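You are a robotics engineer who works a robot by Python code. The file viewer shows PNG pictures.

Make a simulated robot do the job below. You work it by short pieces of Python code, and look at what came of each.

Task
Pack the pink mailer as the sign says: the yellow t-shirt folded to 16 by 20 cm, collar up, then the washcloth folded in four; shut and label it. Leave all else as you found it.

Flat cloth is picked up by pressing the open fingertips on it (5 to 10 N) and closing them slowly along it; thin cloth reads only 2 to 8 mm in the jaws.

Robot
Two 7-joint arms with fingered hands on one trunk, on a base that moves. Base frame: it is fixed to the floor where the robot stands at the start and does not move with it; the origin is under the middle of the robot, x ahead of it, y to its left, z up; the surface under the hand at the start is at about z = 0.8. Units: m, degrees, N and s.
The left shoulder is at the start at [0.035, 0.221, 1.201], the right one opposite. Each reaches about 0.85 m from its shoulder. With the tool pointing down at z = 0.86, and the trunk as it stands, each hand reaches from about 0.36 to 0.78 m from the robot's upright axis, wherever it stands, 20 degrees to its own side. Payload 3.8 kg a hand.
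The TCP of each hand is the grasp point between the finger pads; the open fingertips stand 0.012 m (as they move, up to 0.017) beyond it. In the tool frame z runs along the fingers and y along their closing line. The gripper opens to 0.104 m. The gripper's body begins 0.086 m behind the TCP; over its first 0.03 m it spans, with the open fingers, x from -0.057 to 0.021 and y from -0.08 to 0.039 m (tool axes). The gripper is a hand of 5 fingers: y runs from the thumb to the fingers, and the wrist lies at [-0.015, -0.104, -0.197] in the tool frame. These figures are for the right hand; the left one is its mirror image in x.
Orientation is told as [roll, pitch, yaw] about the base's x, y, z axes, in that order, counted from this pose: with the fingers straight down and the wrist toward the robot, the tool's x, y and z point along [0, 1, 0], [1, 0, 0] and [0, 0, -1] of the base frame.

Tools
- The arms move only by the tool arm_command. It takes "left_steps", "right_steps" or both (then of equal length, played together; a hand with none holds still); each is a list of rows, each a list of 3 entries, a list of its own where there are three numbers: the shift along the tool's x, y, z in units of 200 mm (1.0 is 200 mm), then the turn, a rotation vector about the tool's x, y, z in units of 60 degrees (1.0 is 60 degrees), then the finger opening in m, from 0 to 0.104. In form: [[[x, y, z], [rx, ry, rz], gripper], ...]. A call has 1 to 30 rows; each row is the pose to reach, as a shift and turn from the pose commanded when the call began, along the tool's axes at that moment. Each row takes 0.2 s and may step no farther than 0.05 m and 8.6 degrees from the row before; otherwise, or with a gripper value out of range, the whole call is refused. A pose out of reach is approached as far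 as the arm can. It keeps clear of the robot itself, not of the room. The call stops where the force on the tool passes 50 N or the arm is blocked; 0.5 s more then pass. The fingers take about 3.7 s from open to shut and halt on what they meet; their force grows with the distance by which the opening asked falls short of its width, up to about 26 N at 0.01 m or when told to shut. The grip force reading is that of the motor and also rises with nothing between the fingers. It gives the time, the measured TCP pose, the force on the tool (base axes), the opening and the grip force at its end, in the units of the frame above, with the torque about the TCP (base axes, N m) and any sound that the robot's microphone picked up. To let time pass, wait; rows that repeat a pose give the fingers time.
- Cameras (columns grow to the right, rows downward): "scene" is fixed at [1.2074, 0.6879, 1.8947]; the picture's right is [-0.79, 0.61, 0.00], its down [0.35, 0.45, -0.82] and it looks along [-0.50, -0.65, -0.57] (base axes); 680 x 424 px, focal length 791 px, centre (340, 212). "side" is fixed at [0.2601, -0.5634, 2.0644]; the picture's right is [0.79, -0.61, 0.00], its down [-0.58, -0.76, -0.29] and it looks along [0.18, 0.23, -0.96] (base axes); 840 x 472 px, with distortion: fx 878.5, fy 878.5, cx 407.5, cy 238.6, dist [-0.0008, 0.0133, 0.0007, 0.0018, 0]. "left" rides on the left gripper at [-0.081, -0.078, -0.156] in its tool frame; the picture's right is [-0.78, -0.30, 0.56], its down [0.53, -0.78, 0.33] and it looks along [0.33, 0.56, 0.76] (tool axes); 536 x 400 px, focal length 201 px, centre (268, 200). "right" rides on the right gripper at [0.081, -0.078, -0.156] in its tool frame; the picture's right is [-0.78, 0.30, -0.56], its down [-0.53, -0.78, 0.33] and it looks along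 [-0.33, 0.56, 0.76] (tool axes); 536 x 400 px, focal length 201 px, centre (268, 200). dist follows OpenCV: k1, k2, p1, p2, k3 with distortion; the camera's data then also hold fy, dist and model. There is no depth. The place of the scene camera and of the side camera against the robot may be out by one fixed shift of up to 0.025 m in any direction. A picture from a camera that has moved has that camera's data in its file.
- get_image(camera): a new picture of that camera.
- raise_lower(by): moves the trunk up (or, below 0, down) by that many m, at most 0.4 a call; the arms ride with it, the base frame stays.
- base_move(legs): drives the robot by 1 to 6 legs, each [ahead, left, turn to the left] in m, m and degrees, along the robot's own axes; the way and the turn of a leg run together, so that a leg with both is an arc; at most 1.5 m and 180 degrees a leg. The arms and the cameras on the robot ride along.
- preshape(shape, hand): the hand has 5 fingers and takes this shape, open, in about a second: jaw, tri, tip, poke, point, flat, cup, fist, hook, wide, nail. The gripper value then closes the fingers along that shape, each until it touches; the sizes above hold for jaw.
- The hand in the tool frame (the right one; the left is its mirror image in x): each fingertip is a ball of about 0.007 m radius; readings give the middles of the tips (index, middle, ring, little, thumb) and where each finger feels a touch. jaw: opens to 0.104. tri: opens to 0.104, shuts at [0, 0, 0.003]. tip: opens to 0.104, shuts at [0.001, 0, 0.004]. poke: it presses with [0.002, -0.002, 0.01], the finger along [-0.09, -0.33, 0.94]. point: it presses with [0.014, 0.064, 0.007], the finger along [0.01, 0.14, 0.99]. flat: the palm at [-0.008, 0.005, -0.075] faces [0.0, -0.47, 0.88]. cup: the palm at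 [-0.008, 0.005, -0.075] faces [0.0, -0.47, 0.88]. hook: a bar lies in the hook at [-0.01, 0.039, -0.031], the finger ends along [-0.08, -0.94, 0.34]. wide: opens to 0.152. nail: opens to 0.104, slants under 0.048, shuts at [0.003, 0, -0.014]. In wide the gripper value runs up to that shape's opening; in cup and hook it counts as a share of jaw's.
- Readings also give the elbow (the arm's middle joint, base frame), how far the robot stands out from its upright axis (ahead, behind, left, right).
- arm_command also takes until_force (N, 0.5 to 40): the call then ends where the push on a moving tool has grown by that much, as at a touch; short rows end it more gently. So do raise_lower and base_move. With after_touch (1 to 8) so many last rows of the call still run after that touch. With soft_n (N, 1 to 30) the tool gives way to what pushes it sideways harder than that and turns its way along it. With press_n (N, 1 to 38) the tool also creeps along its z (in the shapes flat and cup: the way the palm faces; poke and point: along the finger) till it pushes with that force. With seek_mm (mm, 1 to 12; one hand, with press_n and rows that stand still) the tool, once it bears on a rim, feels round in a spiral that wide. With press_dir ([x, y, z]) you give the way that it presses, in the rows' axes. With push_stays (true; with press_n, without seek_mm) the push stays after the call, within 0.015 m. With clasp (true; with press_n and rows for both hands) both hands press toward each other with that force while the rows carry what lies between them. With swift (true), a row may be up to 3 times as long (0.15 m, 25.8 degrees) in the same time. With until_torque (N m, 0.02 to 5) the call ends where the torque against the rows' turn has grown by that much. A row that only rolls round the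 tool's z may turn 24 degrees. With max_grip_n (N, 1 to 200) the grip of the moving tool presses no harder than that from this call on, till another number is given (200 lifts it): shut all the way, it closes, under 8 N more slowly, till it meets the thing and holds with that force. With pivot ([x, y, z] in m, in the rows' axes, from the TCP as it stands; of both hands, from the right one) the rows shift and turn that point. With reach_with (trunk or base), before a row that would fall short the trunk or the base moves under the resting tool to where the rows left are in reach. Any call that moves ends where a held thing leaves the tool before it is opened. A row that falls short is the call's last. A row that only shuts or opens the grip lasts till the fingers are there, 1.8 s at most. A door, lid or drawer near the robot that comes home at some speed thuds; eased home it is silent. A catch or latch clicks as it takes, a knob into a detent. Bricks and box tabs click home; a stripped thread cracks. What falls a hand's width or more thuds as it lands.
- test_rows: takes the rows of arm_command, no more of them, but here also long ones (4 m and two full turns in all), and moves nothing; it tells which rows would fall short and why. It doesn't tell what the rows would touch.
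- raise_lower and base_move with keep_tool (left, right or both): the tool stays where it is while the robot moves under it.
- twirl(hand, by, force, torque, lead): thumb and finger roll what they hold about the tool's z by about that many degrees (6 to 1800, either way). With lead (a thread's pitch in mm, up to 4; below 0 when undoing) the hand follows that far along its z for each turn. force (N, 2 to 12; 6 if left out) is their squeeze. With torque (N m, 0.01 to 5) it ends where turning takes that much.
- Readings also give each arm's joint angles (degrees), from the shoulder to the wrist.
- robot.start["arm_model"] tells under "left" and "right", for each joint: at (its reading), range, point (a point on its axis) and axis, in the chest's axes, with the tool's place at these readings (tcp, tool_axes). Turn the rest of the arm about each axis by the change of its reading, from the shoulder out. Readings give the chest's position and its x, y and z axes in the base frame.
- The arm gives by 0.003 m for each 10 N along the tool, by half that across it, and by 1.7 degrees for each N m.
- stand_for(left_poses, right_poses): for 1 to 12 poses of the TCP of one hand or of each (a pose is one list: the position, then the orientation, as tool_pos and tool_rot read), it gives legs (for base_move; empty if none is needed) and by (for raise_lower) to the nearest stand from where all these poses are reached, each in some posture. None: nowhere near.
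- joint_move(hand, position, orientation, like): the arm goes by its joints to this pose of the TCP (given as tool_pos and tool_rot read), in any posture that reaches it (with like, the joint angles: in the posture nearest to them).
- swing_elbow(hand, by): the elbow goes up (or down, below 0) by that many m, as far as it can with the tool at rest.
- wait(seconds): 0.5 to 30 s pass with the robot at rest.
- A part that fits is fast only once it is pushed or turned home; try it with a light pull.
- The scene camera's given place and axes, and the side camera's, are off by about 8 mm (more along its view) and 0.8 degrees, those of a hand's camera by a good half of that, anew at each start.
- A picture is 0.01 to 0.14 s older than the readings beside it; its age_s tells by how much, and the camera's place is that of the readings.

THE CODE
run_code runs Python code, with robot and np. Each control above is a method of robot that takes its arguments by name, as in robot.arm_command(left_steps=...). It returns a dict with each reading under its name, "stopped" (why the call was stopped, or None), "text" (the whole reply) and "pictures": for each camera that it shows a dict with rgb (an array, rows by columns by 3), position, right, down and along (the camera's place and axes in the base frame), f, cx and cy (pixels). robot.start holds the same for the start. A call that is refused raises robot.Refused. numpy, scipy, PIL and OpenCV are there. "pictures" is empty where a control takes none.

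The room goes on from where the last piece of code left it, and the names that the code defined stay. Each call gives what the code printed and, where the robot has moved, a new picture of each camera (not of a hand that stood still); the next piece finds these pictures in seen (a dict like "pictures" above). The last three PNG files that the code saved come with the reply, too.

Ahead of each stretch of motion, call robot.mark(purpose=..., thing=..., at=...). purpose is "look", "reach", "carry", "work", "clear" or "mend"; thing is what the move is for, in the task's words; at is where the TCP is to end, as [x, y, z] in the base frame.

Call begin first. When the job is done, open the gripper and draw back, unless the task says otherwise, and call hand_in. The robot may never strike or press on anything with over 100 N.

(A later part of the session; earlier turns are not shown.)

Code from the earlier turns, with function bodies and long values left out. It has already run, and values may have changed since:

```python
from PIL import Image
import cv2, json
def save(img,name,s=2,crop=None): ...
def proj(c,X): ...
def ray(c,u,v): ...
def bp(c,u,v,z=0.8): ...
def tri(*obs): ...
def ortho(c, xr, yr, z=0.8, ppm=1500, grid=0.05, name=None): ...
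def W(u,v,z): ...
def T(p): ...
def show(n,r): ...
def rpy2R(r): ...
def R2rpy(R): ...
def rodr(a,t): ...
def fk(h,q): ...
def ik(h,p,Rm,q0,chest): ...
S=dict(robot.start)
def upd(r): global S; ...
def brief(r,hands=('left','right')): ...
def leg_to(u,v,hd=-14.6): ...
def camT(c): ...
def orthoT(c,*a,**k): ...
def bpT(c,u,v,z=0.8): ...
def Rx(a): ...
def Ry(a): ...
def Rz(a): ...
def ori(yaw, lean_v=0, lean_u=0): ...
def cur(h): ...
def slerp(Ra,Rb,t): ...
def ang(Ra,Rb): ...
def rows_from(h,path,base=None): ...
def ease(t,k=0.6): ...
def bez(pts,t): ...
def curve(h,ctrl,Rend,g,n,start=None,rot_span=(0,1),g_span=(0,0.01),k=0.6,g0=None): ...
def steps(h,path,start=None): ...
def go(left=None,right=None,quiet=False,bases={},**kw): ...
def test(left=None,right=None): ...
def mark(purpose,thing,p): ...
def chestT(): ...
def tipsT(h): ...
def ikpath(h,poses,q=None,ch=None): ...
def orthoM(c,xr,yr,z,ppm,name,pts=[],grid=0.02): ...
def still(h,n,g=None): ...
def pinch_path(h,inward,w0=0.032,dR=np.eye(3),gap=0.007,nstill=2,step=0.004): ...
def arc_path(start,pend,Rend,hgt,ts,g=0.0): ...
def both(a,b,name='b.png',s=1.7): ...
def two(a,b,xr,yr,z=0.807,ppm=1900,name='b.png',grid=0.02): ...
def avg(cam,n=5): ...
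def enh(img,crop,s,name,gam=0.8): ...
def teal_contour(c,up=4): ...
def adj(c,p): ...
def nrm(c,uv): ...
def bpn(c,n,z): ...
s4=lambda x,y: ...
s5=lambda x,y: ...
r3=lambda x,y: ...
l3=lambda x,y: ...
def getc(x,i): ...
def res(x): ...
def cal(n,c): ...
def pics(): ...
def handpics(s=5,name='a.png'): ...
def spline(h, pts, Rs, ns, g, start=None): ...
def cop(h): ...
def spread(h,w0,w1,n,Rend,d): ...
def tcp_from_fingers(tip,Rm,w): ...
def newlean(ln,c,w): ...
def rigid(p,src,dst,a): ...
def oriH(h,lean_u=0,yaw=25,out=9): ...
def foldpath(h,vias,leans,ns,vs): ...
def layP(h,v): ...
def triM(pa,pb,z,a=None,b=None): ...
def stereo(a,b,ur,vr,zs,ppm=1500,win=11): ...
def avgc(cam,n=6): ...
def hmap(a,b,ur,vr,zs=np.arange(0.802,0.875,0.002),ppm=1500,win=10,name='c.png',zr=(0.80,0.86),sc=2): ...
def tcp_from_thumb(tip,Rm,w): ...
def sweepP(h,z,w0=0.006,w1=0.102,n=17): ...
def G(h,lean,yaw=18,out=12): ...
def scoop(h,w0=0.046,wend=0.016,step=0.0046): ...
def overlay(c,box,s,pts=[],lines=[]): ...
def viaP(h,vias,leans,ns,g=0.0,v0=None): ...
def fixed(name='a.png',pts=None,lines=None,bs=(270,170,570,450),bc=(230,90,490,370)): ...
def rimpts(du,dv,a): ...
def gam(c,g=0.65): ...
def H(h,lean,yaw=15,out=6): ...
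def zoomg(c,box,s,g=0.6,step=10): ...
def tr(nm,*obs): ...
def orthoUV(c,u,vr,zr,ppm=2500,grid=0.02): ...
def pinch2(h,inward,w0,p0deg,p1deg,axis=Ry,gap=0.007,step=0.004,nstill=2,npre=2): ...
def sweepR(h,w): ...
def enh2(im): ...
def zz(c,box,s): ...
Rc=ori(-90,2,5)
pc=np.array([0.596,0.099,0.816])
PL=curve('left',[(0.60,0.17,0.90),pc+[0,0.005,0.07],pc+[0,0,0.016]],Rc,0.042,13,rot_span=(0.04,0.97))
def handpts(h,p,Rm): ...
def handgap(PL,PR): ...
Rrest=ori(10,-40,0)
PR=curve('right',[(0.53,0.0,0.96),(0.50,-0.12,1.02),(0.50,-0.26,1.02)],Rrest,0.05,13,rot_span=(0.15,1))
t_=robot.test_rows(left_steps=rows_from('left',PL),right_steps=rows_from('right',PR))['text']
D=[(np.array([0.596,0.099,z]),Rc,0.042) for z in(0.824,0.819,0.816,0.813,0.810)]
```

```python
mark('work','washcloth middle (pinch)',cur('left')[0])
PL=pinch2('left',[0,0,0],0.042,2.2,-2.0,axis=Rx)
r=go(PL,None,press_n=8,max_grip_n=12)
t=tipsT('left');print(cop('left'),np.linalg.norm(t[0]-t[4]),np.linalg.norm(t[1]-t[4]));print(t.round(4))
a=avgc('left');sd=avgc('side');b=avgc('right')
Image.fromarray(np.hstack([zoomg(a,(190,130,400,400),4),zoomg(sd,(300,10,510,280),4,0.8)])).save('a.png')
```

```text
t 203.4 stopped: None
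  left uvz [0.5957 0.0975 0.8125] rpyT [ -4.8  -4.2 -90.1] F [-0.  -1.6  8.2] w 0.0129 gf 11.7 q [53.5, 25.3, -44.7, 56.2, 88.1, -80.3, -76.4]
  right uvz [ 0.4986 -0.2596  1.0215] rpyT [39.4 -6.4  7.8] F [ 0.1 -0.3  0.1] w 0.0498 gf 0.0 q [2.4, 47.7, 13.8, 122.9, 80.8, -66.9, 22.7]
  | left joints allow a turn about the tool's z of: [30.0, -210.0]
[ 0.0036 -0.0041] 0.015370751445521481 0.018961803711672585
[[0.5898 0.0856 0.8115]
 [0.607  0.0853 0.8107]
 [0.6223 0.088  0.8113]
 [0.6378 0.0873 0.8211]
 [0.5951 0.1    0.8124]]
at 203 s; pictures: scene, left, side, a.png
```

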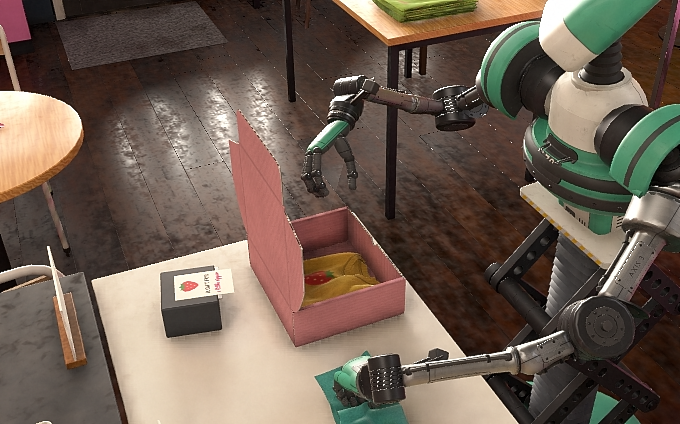

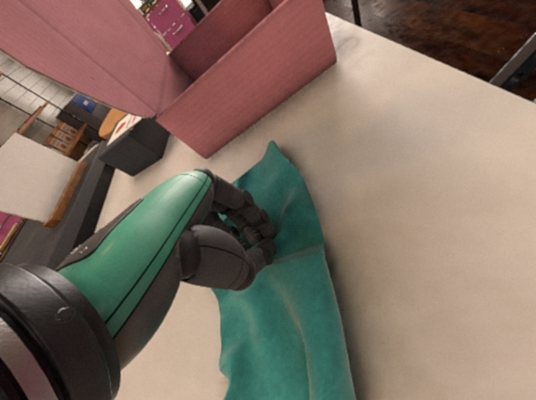

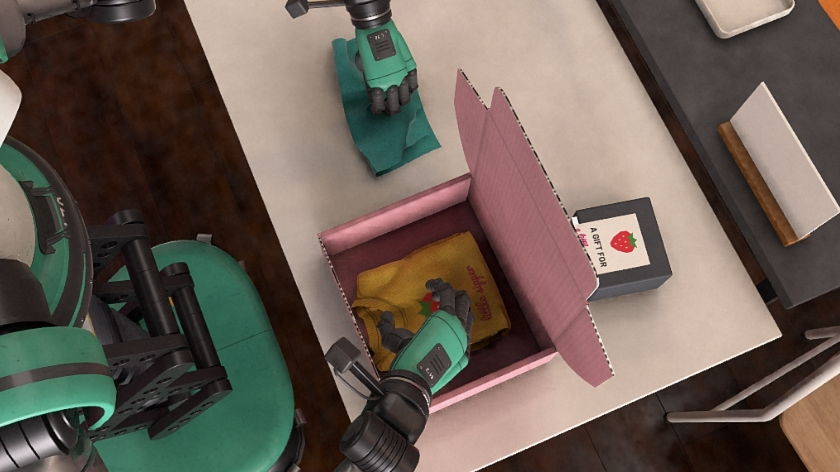

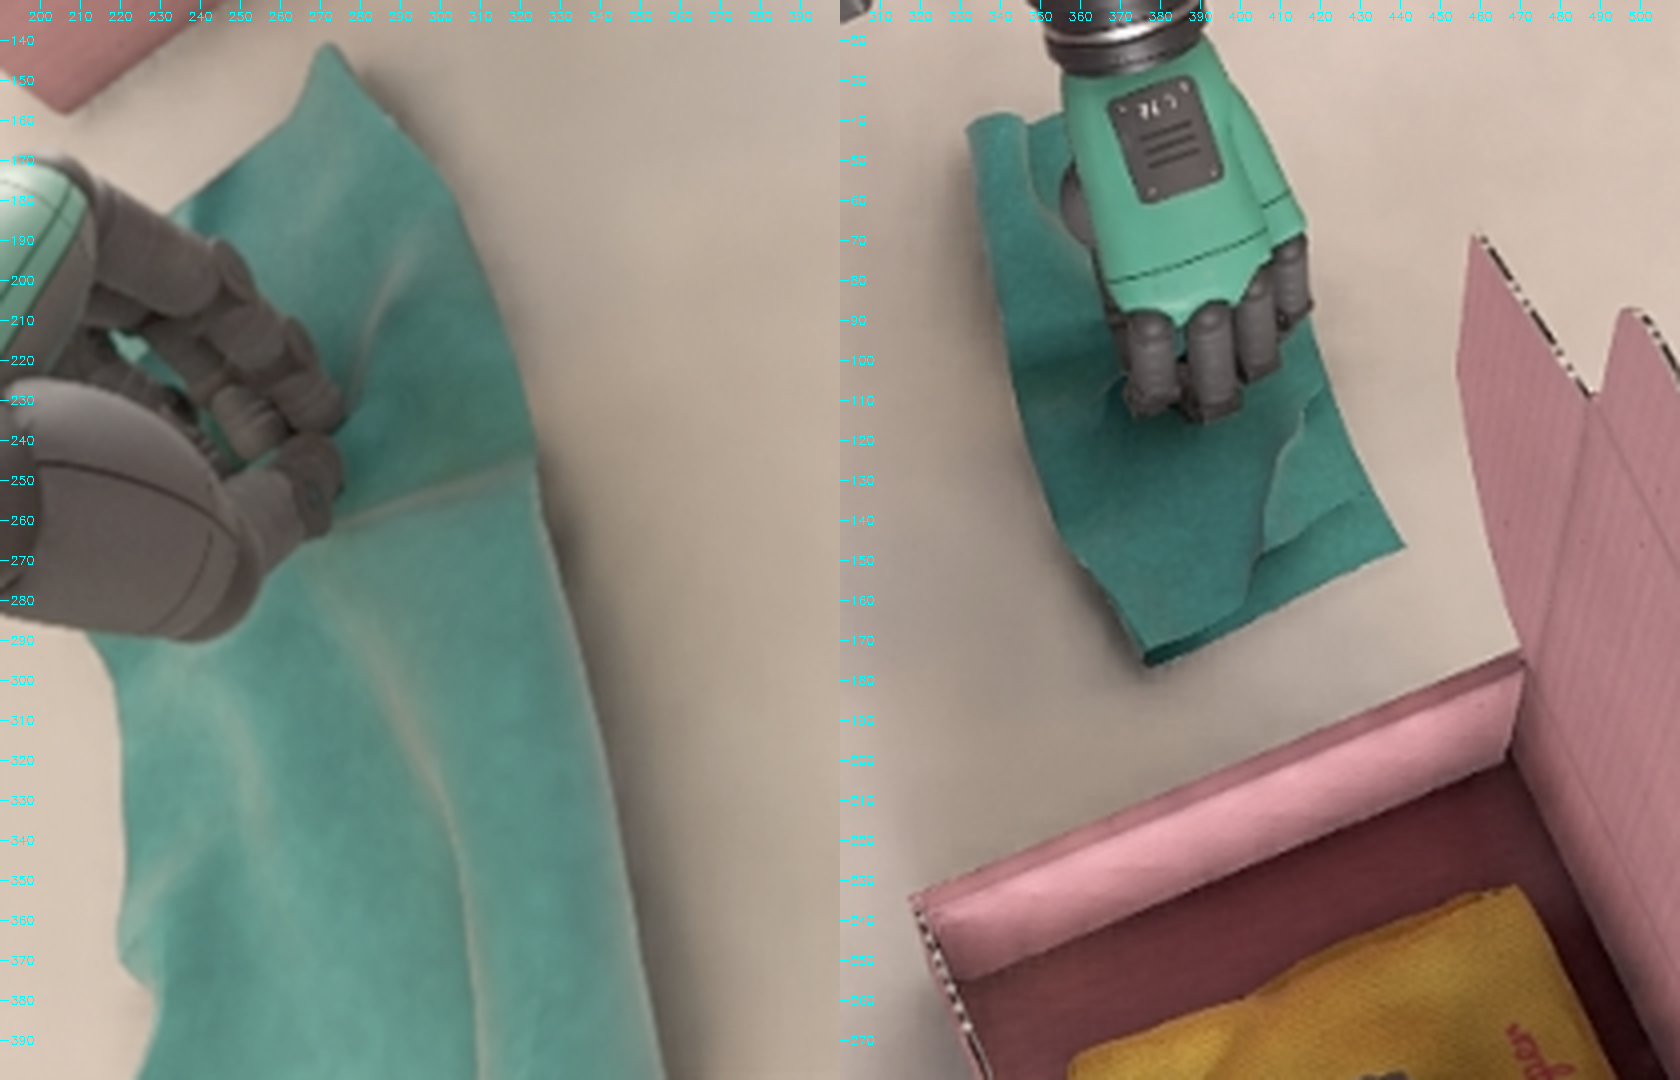

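```python
mark('carry','washcloth',(0.56,0.09,0.99))
p0,Rm=cur('left')
P=spline('left',[p0+[0,-0.003,0.012],p0+[0,-0.005,0.045]],[ori(-90,2,5),ori(-90,0,5)],[2,3],0.0)
r=go(P,None)
t=tipsT('left');print(np.linalg.norm(t[0]-t[4]),np.linalg.norm(t[1]-t[4]))
def look4(name='a.png',ba=(190,130,400,400),bs=(300,10,510,280),bb=(80,150,240,260),bc=(290,330,450,424)):
    a=avgc('left');sd=avgc('side');b=avgc('right');sc=avgc('scene')
    Image.fromarray(np.hstack([zoomg(a,ba,4),zoomg(sd,bs,4,0.8)])).save(name)
    B=zoomg(b,bb,6,0.8);C=zoomg(sc,bc,6,0.8);Hh=max(B.shape[0],C.shape[0]);pad=lambda x:np.pad(x,((0,Hh-x.shape[0]),(0,0),(0,0)))
    Image.fromarray(np.hstack([pad(B),pad(C)])).save('b.png');return a,b,sd,sc
a,b,sd,sc=look4()
```

```text
t 204.9 stopped: None
  left uvz [0.5956 0.0934 0.8532] rpyT [ -4.9   0.3 -90. ] F [ 0.1 -0.5  0. ] w 0.0084 gf 12.3 q [56.2, 27.0, -45.8, 63.7, 85.1, -83.4, -67.4]
  right uvz [ 0.4992 -0.2594  1.0215] rpyT [39.4 -6.3  7.8] F [-0.2 -0.4 -0.1] w 0.0498 gf 0.1 q [2.5, 47.8, 13.8, 122.9, 80.8, -66.9, 22.7]
  | left joints allow a turn about the tool's z of: [40.0, -210.0]
0.01533427533338309 0.017153716798408415
at 205 s; pictures: scene, left, side, a.png, b.png
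```

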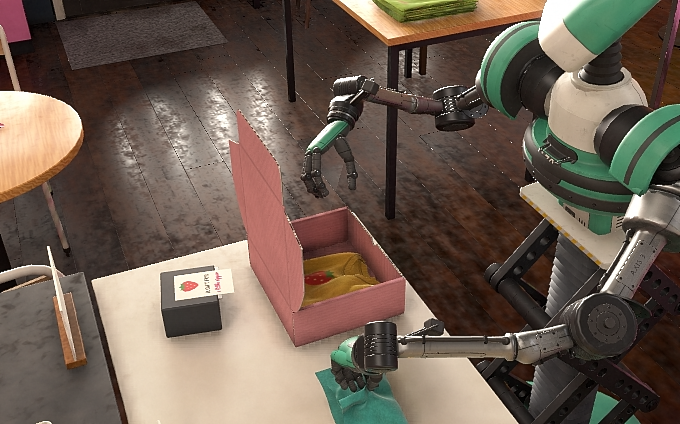

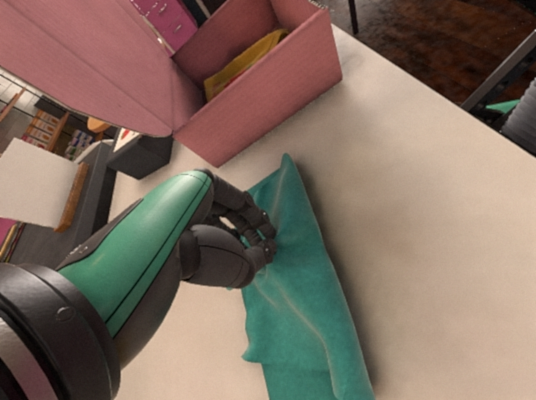

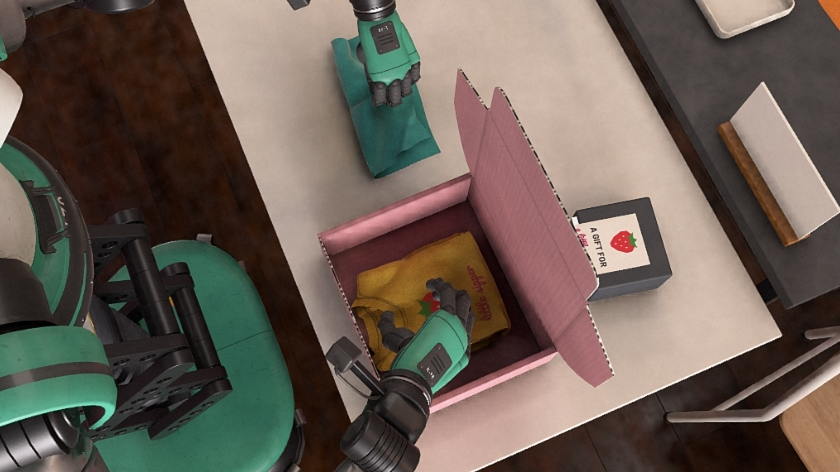

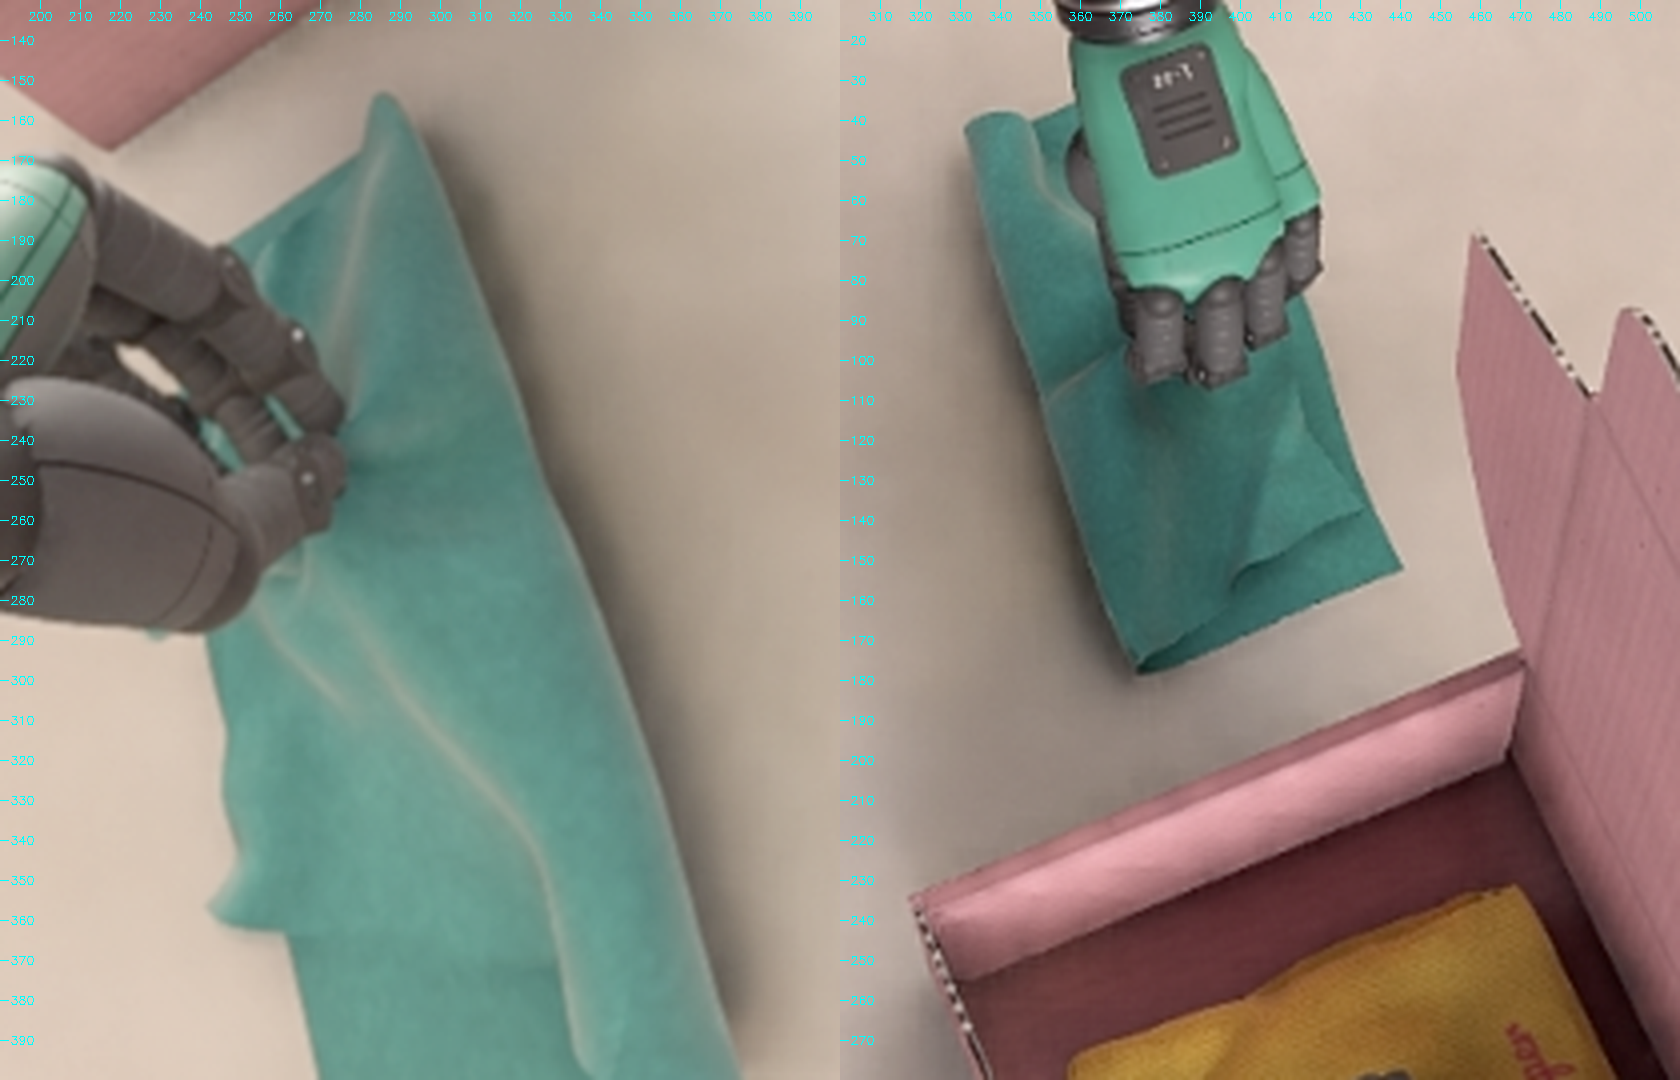

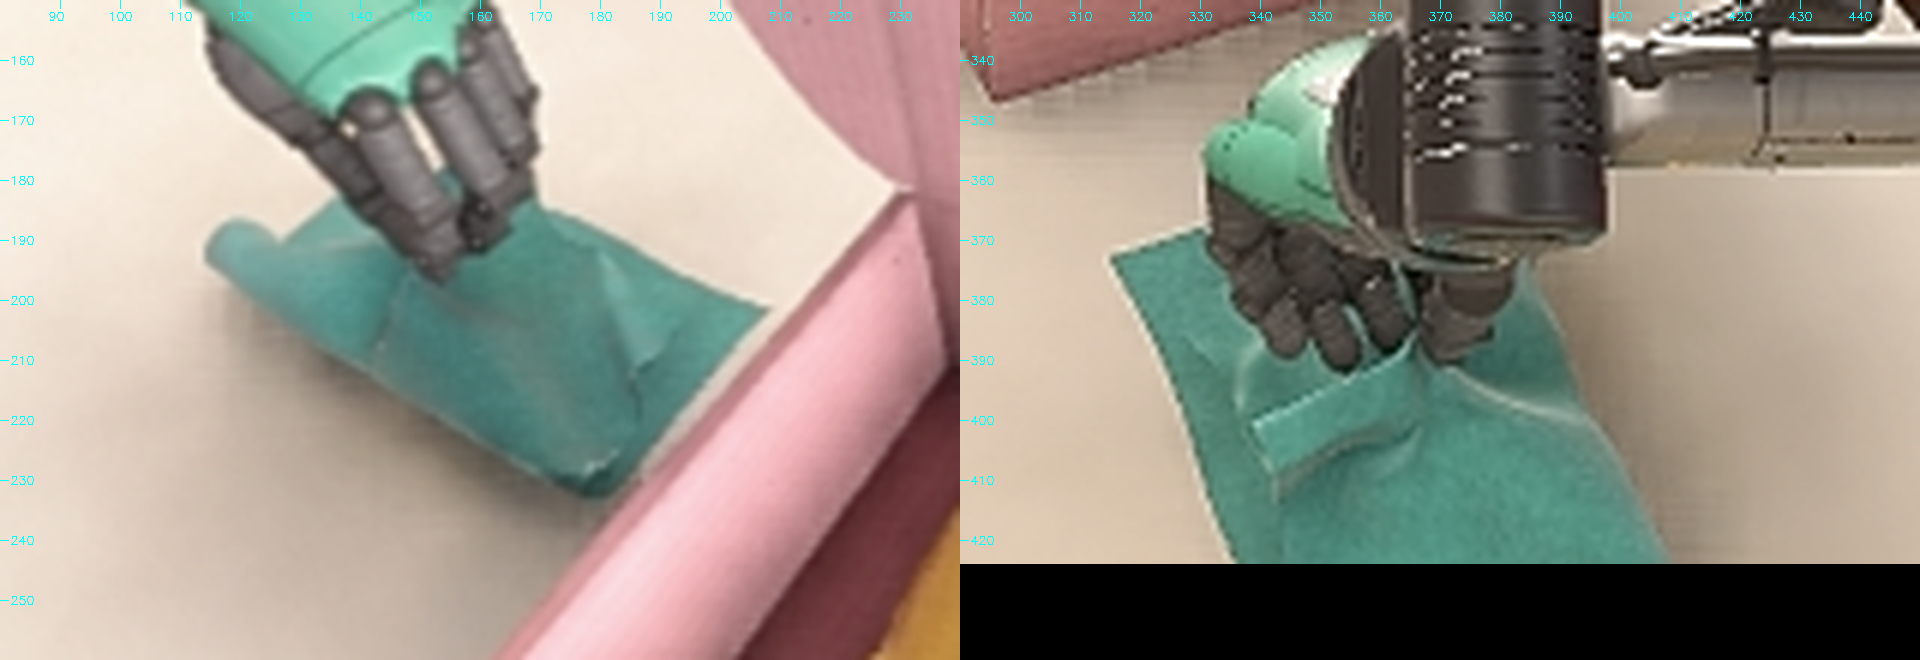

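```python
mark('mend','washcloth middle',(0.594,0.102,0.816))
Rc=ori(-90,1.0,5)
P=spline('left',[(0.595,0.098,0.830),(0.595,0.100,0.817)],[Rc,Rc],[2,2],0.0)
r=go(P,None,quiet=True)
P=[(np.array([0.595,0.100+0.003*i/15,0.8165]),Rc,0.012+0.078*i/15) for i in range(0,16)]
r=go(P,None,press_n=1.5)
print(cop('left'));print(tipsT('left').round(4))
a,b,sd,sc=look4()
```

```text
t 211.1 stopped: None
  left uvz [0.5946 0.1028 0.815 ] rpyT [ -5.  -1. -90.] F [0.3 0.1 1. ] w 0.0935 gf 4.3 q [53.8, 25.9, -45.3, 58.4, 85.3, -81.1, -73.6]
  right uvz [ 0.4993 -0.2593  1.0214] rpyT [39.4 -6.3  7.8] F [-0.4 -0.4 -0.1] w 0.0498 gf 0.1 q [2.4, 47.8, 13.8, 122.9, 80.8, -66.9, 22.7]
  | left joints allow a turn about the tool's z of: [30.0, -210.0]
[0.0046 0.0219]
[[0.5889 0.0511 0.8126]
 [0.6052 0.0483 0.8113]
 [0.6229 0.0504 0.8132]
 [0.638  0.0516 0.8285]
 [0.5939 0.16   0.8121]]
at 212 s; pictures: scene, left, side, a.png, b.png
```

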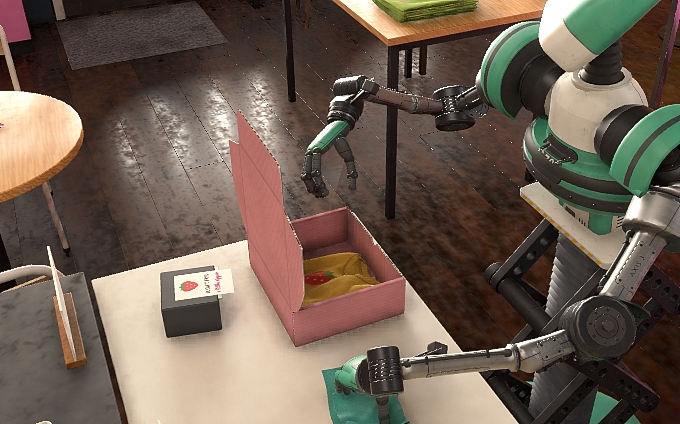

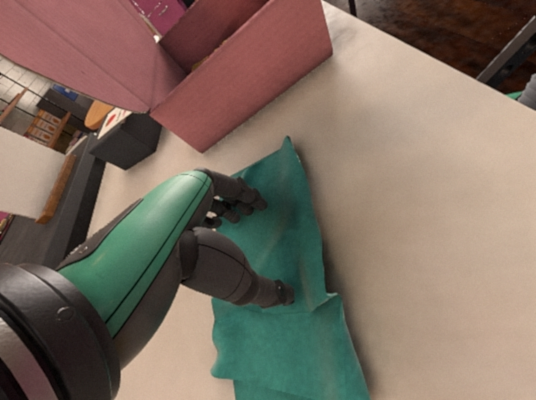

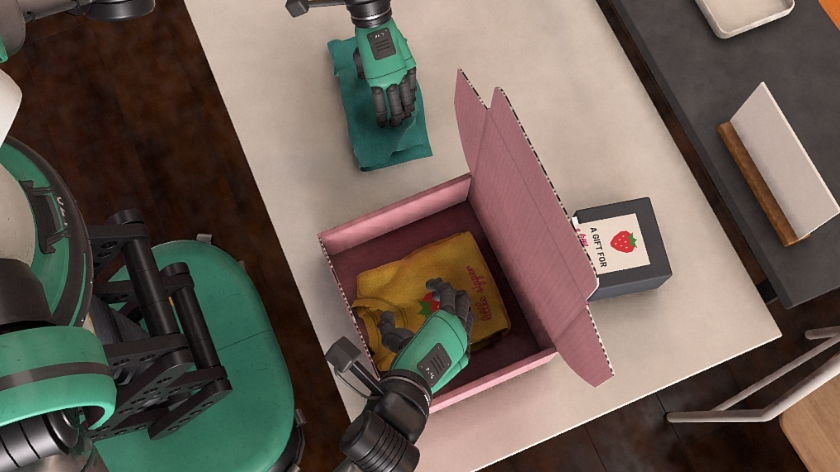

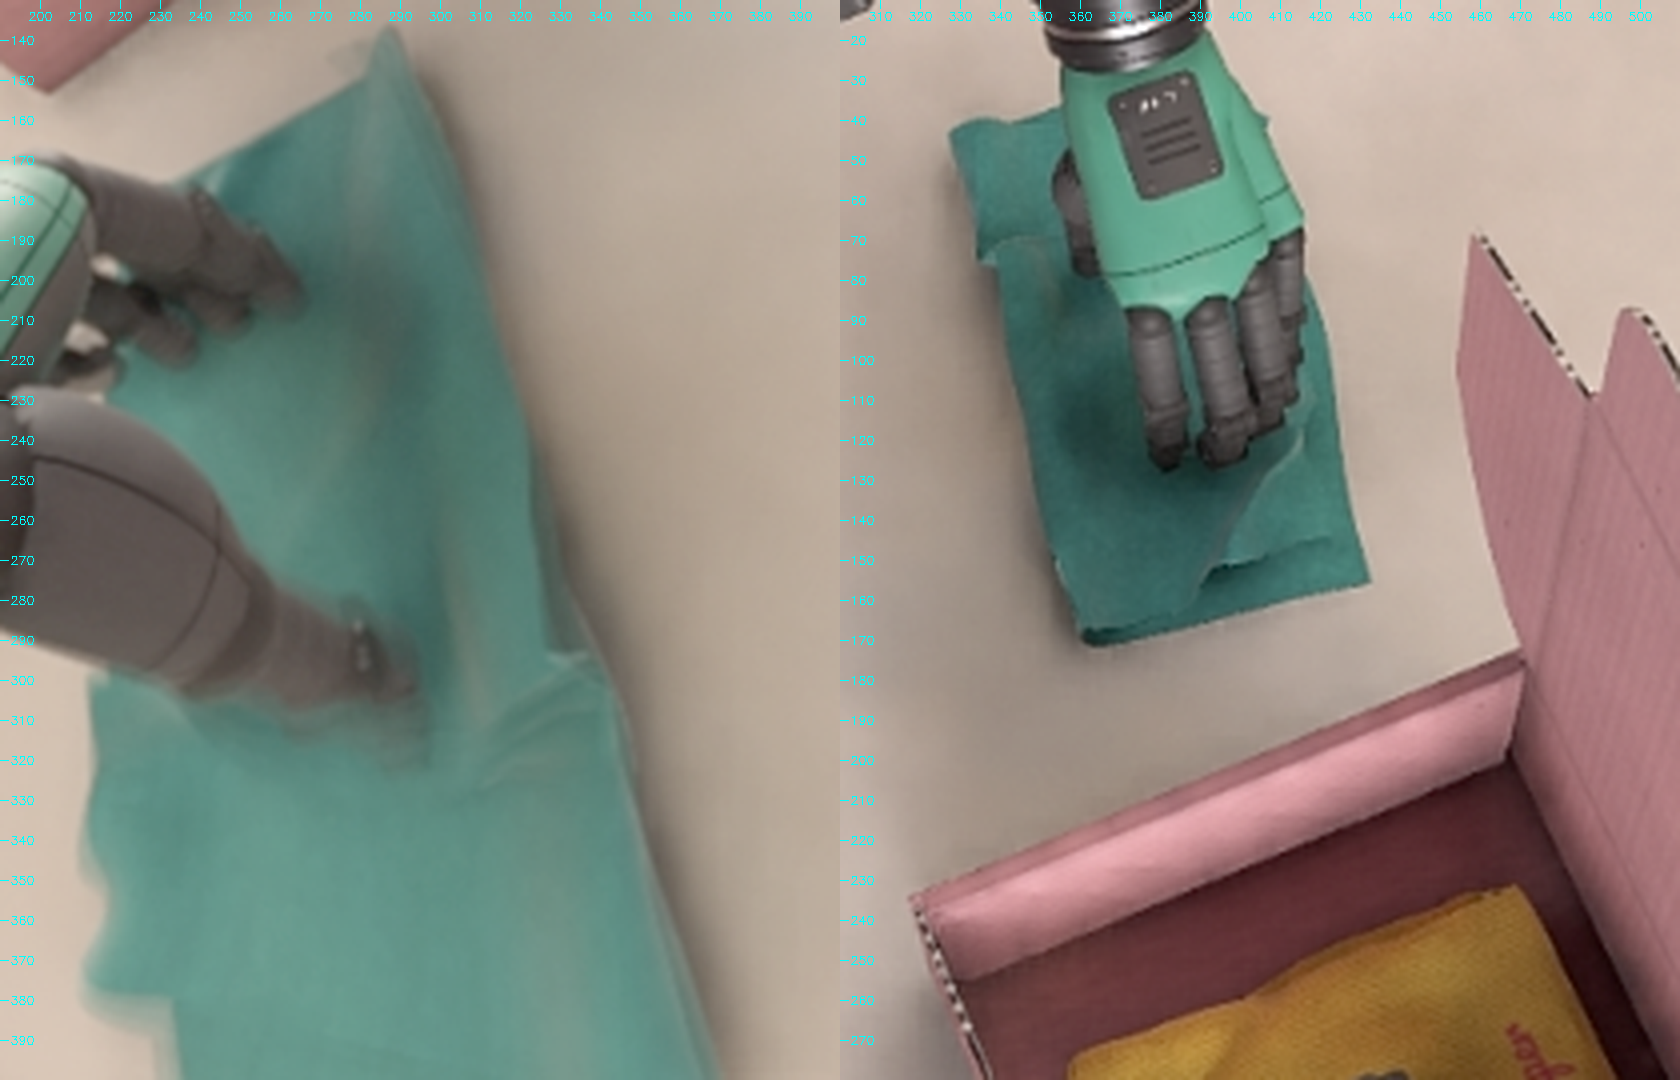

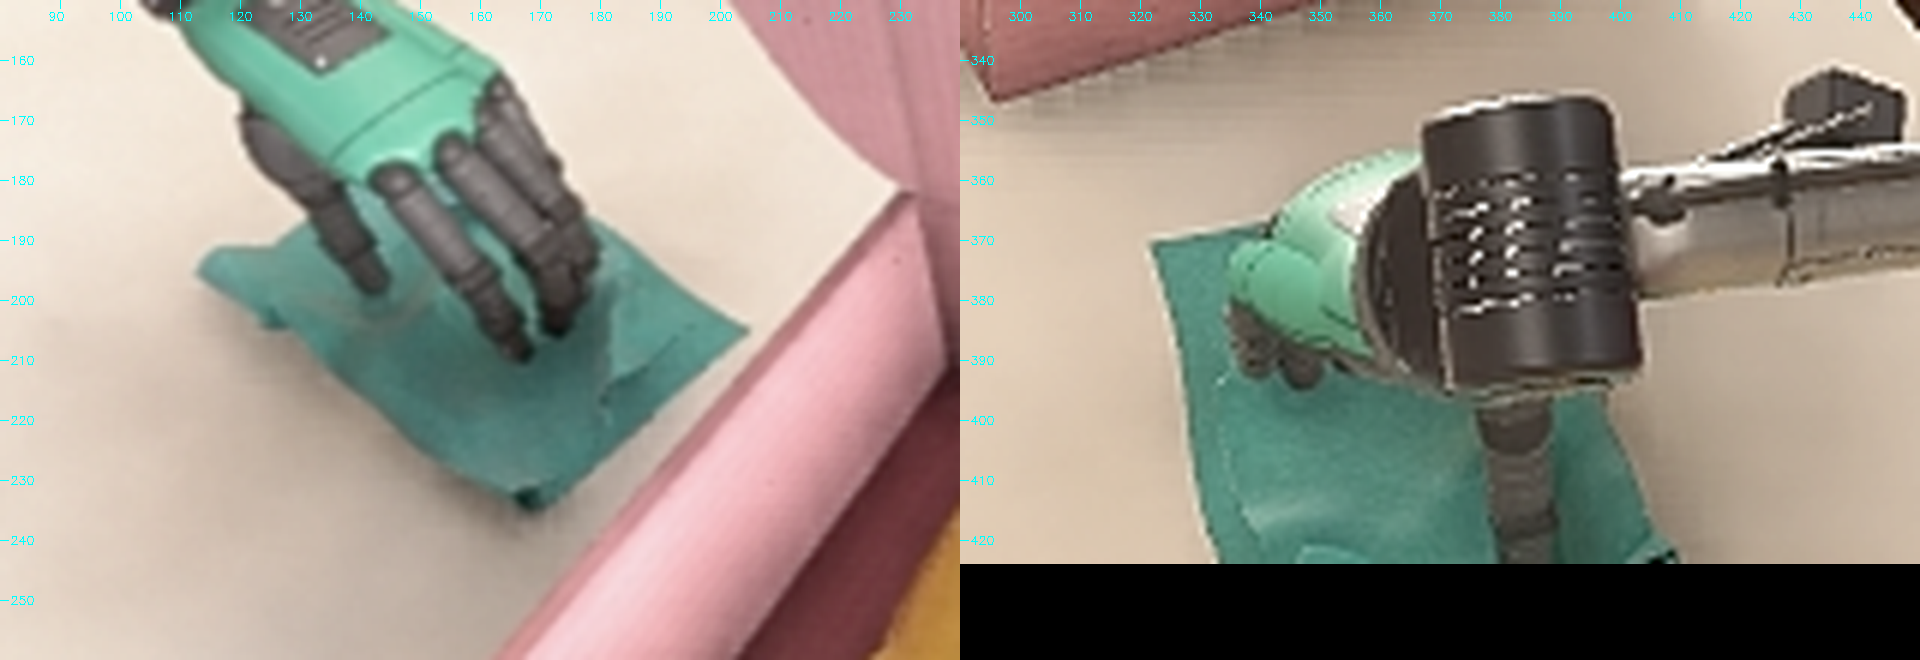

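```python
t_=robot.test_rows(left_steps=rows_from('left',still('left',1)));print(t_['text'])
a=avgc('left',8);sd=avgc('side',8);b=avgc('right',8)
def o2(c,z=0.806): return enh2(orthoT(c,(0.50,0.70),(-0.05,0.26),z=z,ppm=4200,grid=None))
def addgrid(im,ur,vr,ppm,grid=0.02):
    im=im.copy();ov=im.copy();Hh,Wd=im.shape[:2]
    for x in np.arange(np.ceil(ur[0]/grid)*grid,ur[1],grid): r_=int((ur[1]-x)*ppm);cv2.line(ov,(0,r_),(Wd,r_),(0,80,255),1)
    for y in np.arange(np.ceil(vr[0]/grid)*grid,vr[1],grid): q=int((vr[1]-y)*ppm);cv2.line(ov,(q,0),(q,Hh),(0,80,255),1)
    im=cv2.addWeighted(im,.7,ov,.3,0)
    for x in np.arange(np.ceil(ur[0]/grid)*grid,ur[1],grid): cv2.putText(im,'%.2f'%x,(2,int((ur[1]-x)*ppm)-2),0,0.5,(255,0,0),1)
    for y in np.arange(np.ceil(vr[0]/grid)*grid,vr[1],grid): cv2.putText(im,'%.2f'%y,(int((vr[1]-y)*ppm)+2,14),0,0.5,(255,0,0),1)
    return im
Image.fromarray(np.vstack([addgrid(orthoT(gam(c,0.8),(0.50,0.70),(-0.05,0.26),z=0.806,ppm=4200,grid=None),(0.50,0.70),(-0.05,0.26),4200) for c in(a,sd)])).save('a.png')
```

```text
every row is in reach
left fingertips at the last pose, as now bent (base frame): [[0.584, -0.092, 0.811], [0.6, -0.1, 0.81], [0.617, -0.101, 0.813], [0.632, -0.105, 0.826], [0.613, -0.006, 0.809]]
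at 212 s; pictures: scene, side, a.png
```

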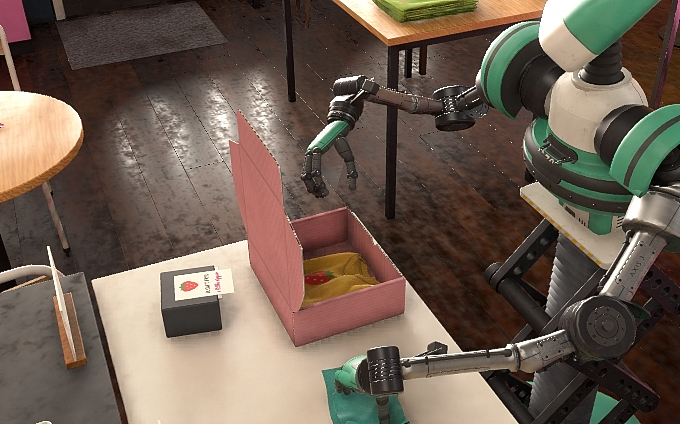

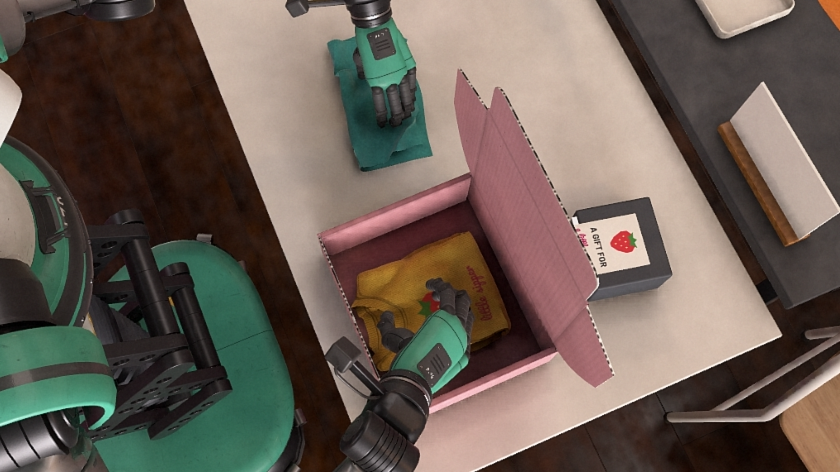

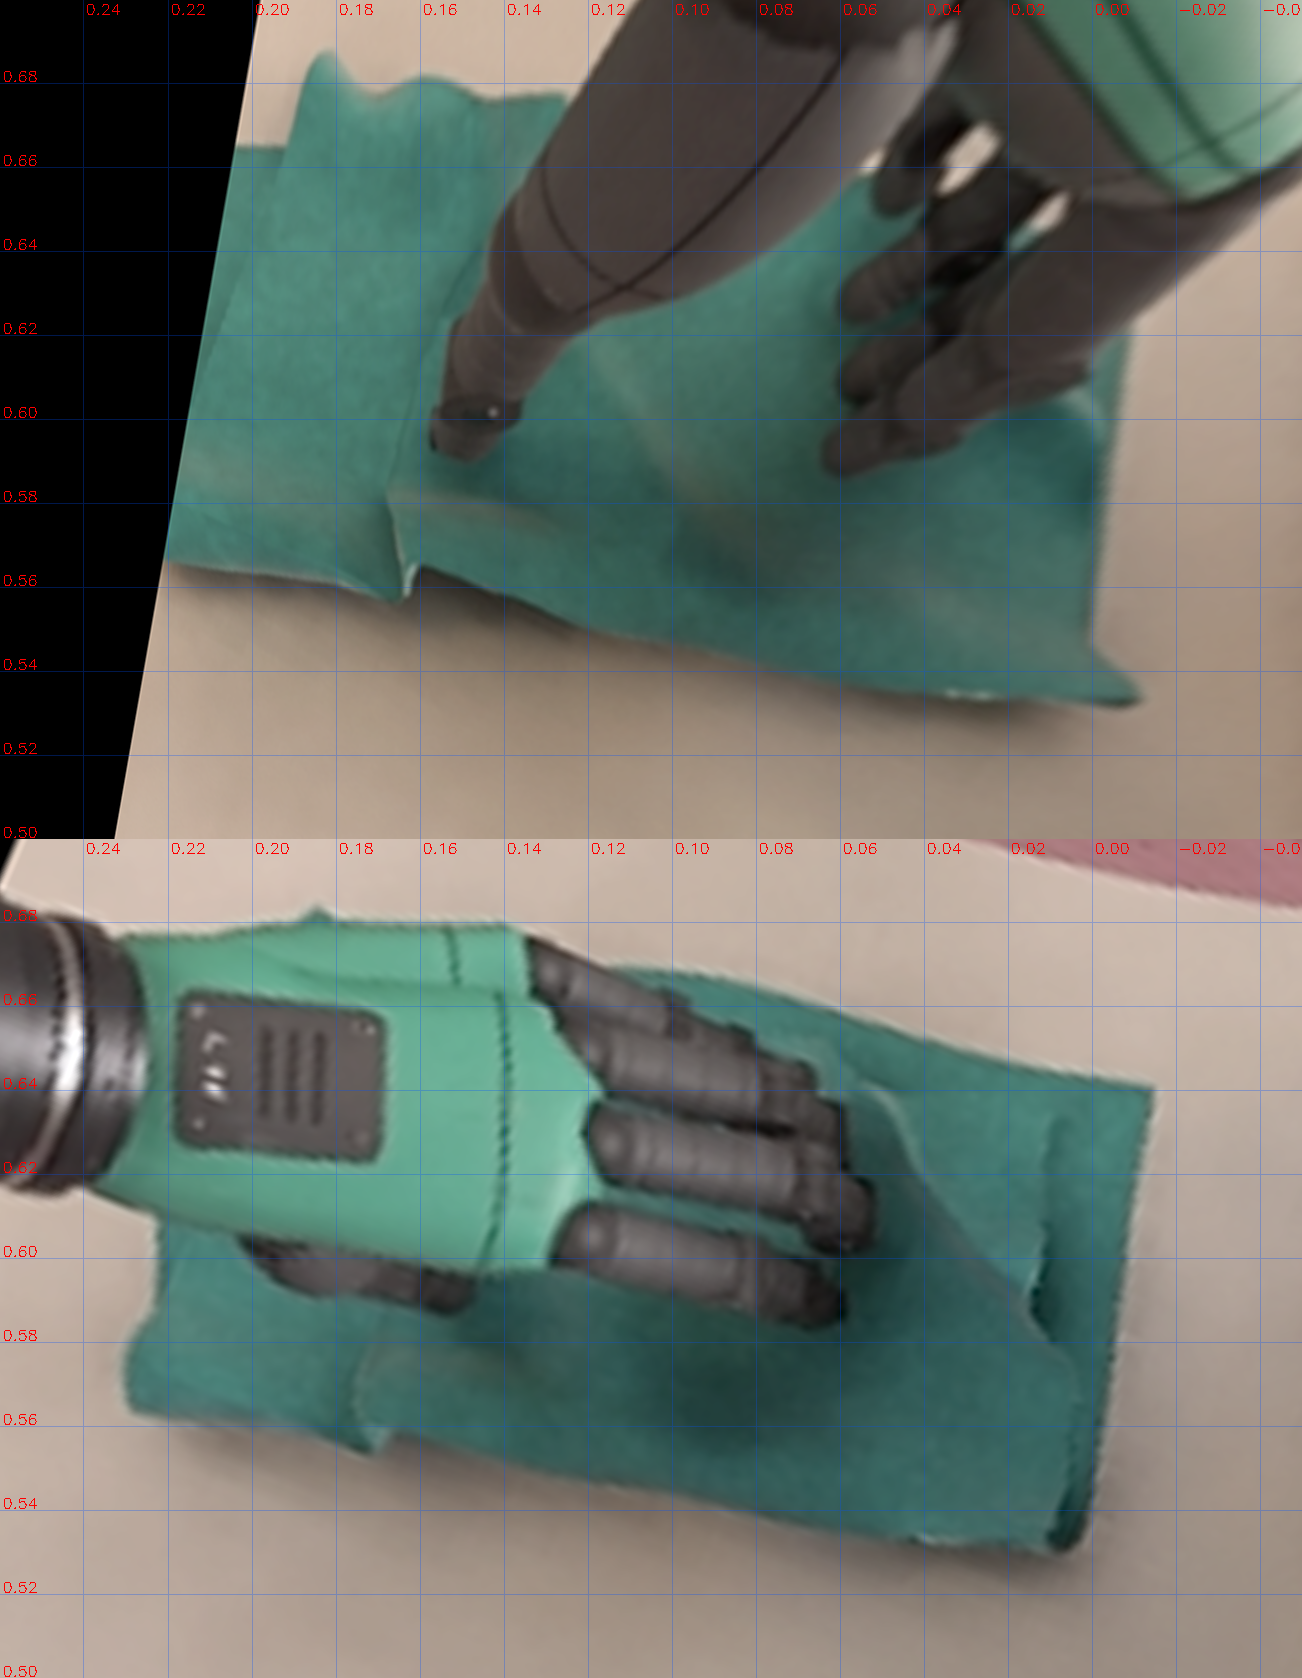

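```python
def RC(pitch,yaw=-98,roll=4): return Rz(yaw+90)@ori(-90,pitch,roll)
pc=np.array([0.596,0.1175,0.816]);w0=0.064
P=spline('left',[(0.595,0.106,0.826),pc+[0,0,0.008]],[RC(0.6,-93),RC(0.6)],[2,3],[0.075,w0])
r=go(P,None,quiet=True);print(S['left_gripper_width'])
D=[(pc+[0,0,dz],RC(0.6),w0) for dz in(0.002,-0.001,-0.004,-0.007)]
r=go(D,None,until_force=4,quiet=True)
r=go(still('left',3),None,press_n=10)
def split(h):
    p,Rm=cur(h);t=tipsT(h);c=cop(h)+p[:2];f=(t[0,:2]+t[1,:2])/2;d=t[4,:2]-f
    return float((c-f)@d/(d@d))
print('thumb share',split('left'));print(tipsT('left').round(4))
```

```text
0.0676
t 215.7 stopped: None
  left uvz [0.596  0.1169 0.8151] rpyT [ -3.9  -0.3 -97.8] F [ 0.  -0.5  9.9] w 0.0642 gf 0.0 q [56.5, 24.3, -45.9, 52.7, 85.5, -85.7, -83.1]
  right uvz [ 0.4983 -0.2598  1.0216] rpyT [39.4 -6.4  7.8] F [-0.1 -0.1 -0.5] w 0.0498 gf 0.1 q [2.4, 47.7, 13.7, 122.8, 80.8, -66.9, 22.7]
  | left joints allow a turn about the tool's z of: [20.0, -220.0]
thumb share 0.7937970713308387
[[0.5849 0.0791 0.8121]
 [0.6011 0.0764 0.8101]
 [0.6166 0.0748 0.8135]
 [0.6336 0.0695 0.824 ]
 [0.601  0.156  0.8113]]
at 216 s; pictures: scene, left, side
```

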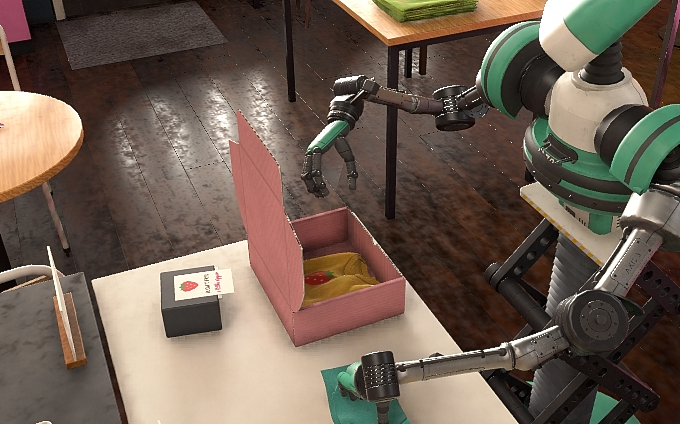

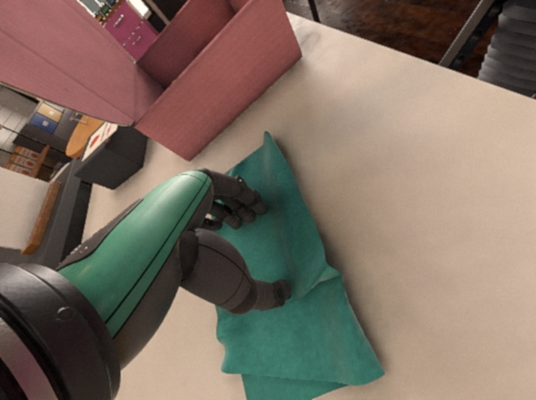

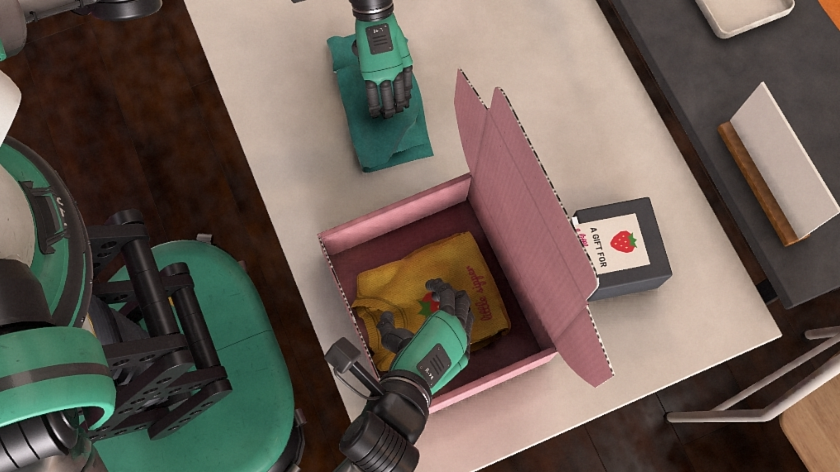

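```python
mark('work','washcloth middle (pinch)',cur('left')[0])
pitch=0.6;w=0.064;pxy=cur('left')[0][:2].copy()
def stage(w,pitch,n=2):
    z=cur('left')[0][2];P=[(np.r_[pxy,z],RC(pitch),max(w-0.004*(i+1),0)) for i in range(n)]
    go(P,None,press_n=10,max_grip_n=12,quiet=True);s=split('left');t=tipsT('left')
    print('cmd %.3f meas %.4f F %.1f share %.2f pitch %.1f'%(P[-1][2],S['left_gripper_width'],S['left_ft_force'][2],s,pitch),t[[0,1,4]].round(4).tolist())
    return P[-1][2],s
for k in range(3):
    w,s=stage(w,pitch)
    span=S['left_gripper_width']+0.016
    pitch+=float(np.clip((0.6-s)*1.5*0.08/span,-1.0,2.0))
    w=min(w,S['left_gripper_width']+0.002)
a,b,sd,sc=look4()
```

```text
cmd 0.056 meas 0.0429 F 9.4 share 1.03 pitch 0.6 [[0.5857, 0.0926, 0.8122], [0.6028, 0.0852, 0.8115], [0.5983, 0.1389, 0.812]]
cmd 0.037 meas 0.0350 F 10.2 share 0.86 pitch -0.3 [[0.5869, 0.0948, 0.8118], [0.6041, 0.0898, 0.8116], [0.5987, 0.1369, 0.8129]]
cmd 0.029 meas 0.0255 F 7.9 share 0.18 pitch -0.9 [[0.5881, 0.1013, 0.8113], [0.6025, 0.0946, 0.8109], [0.5957, 0.1225, 0.8134]]
at 219 s; pictures: scene, left, side, a.png, b.png
```

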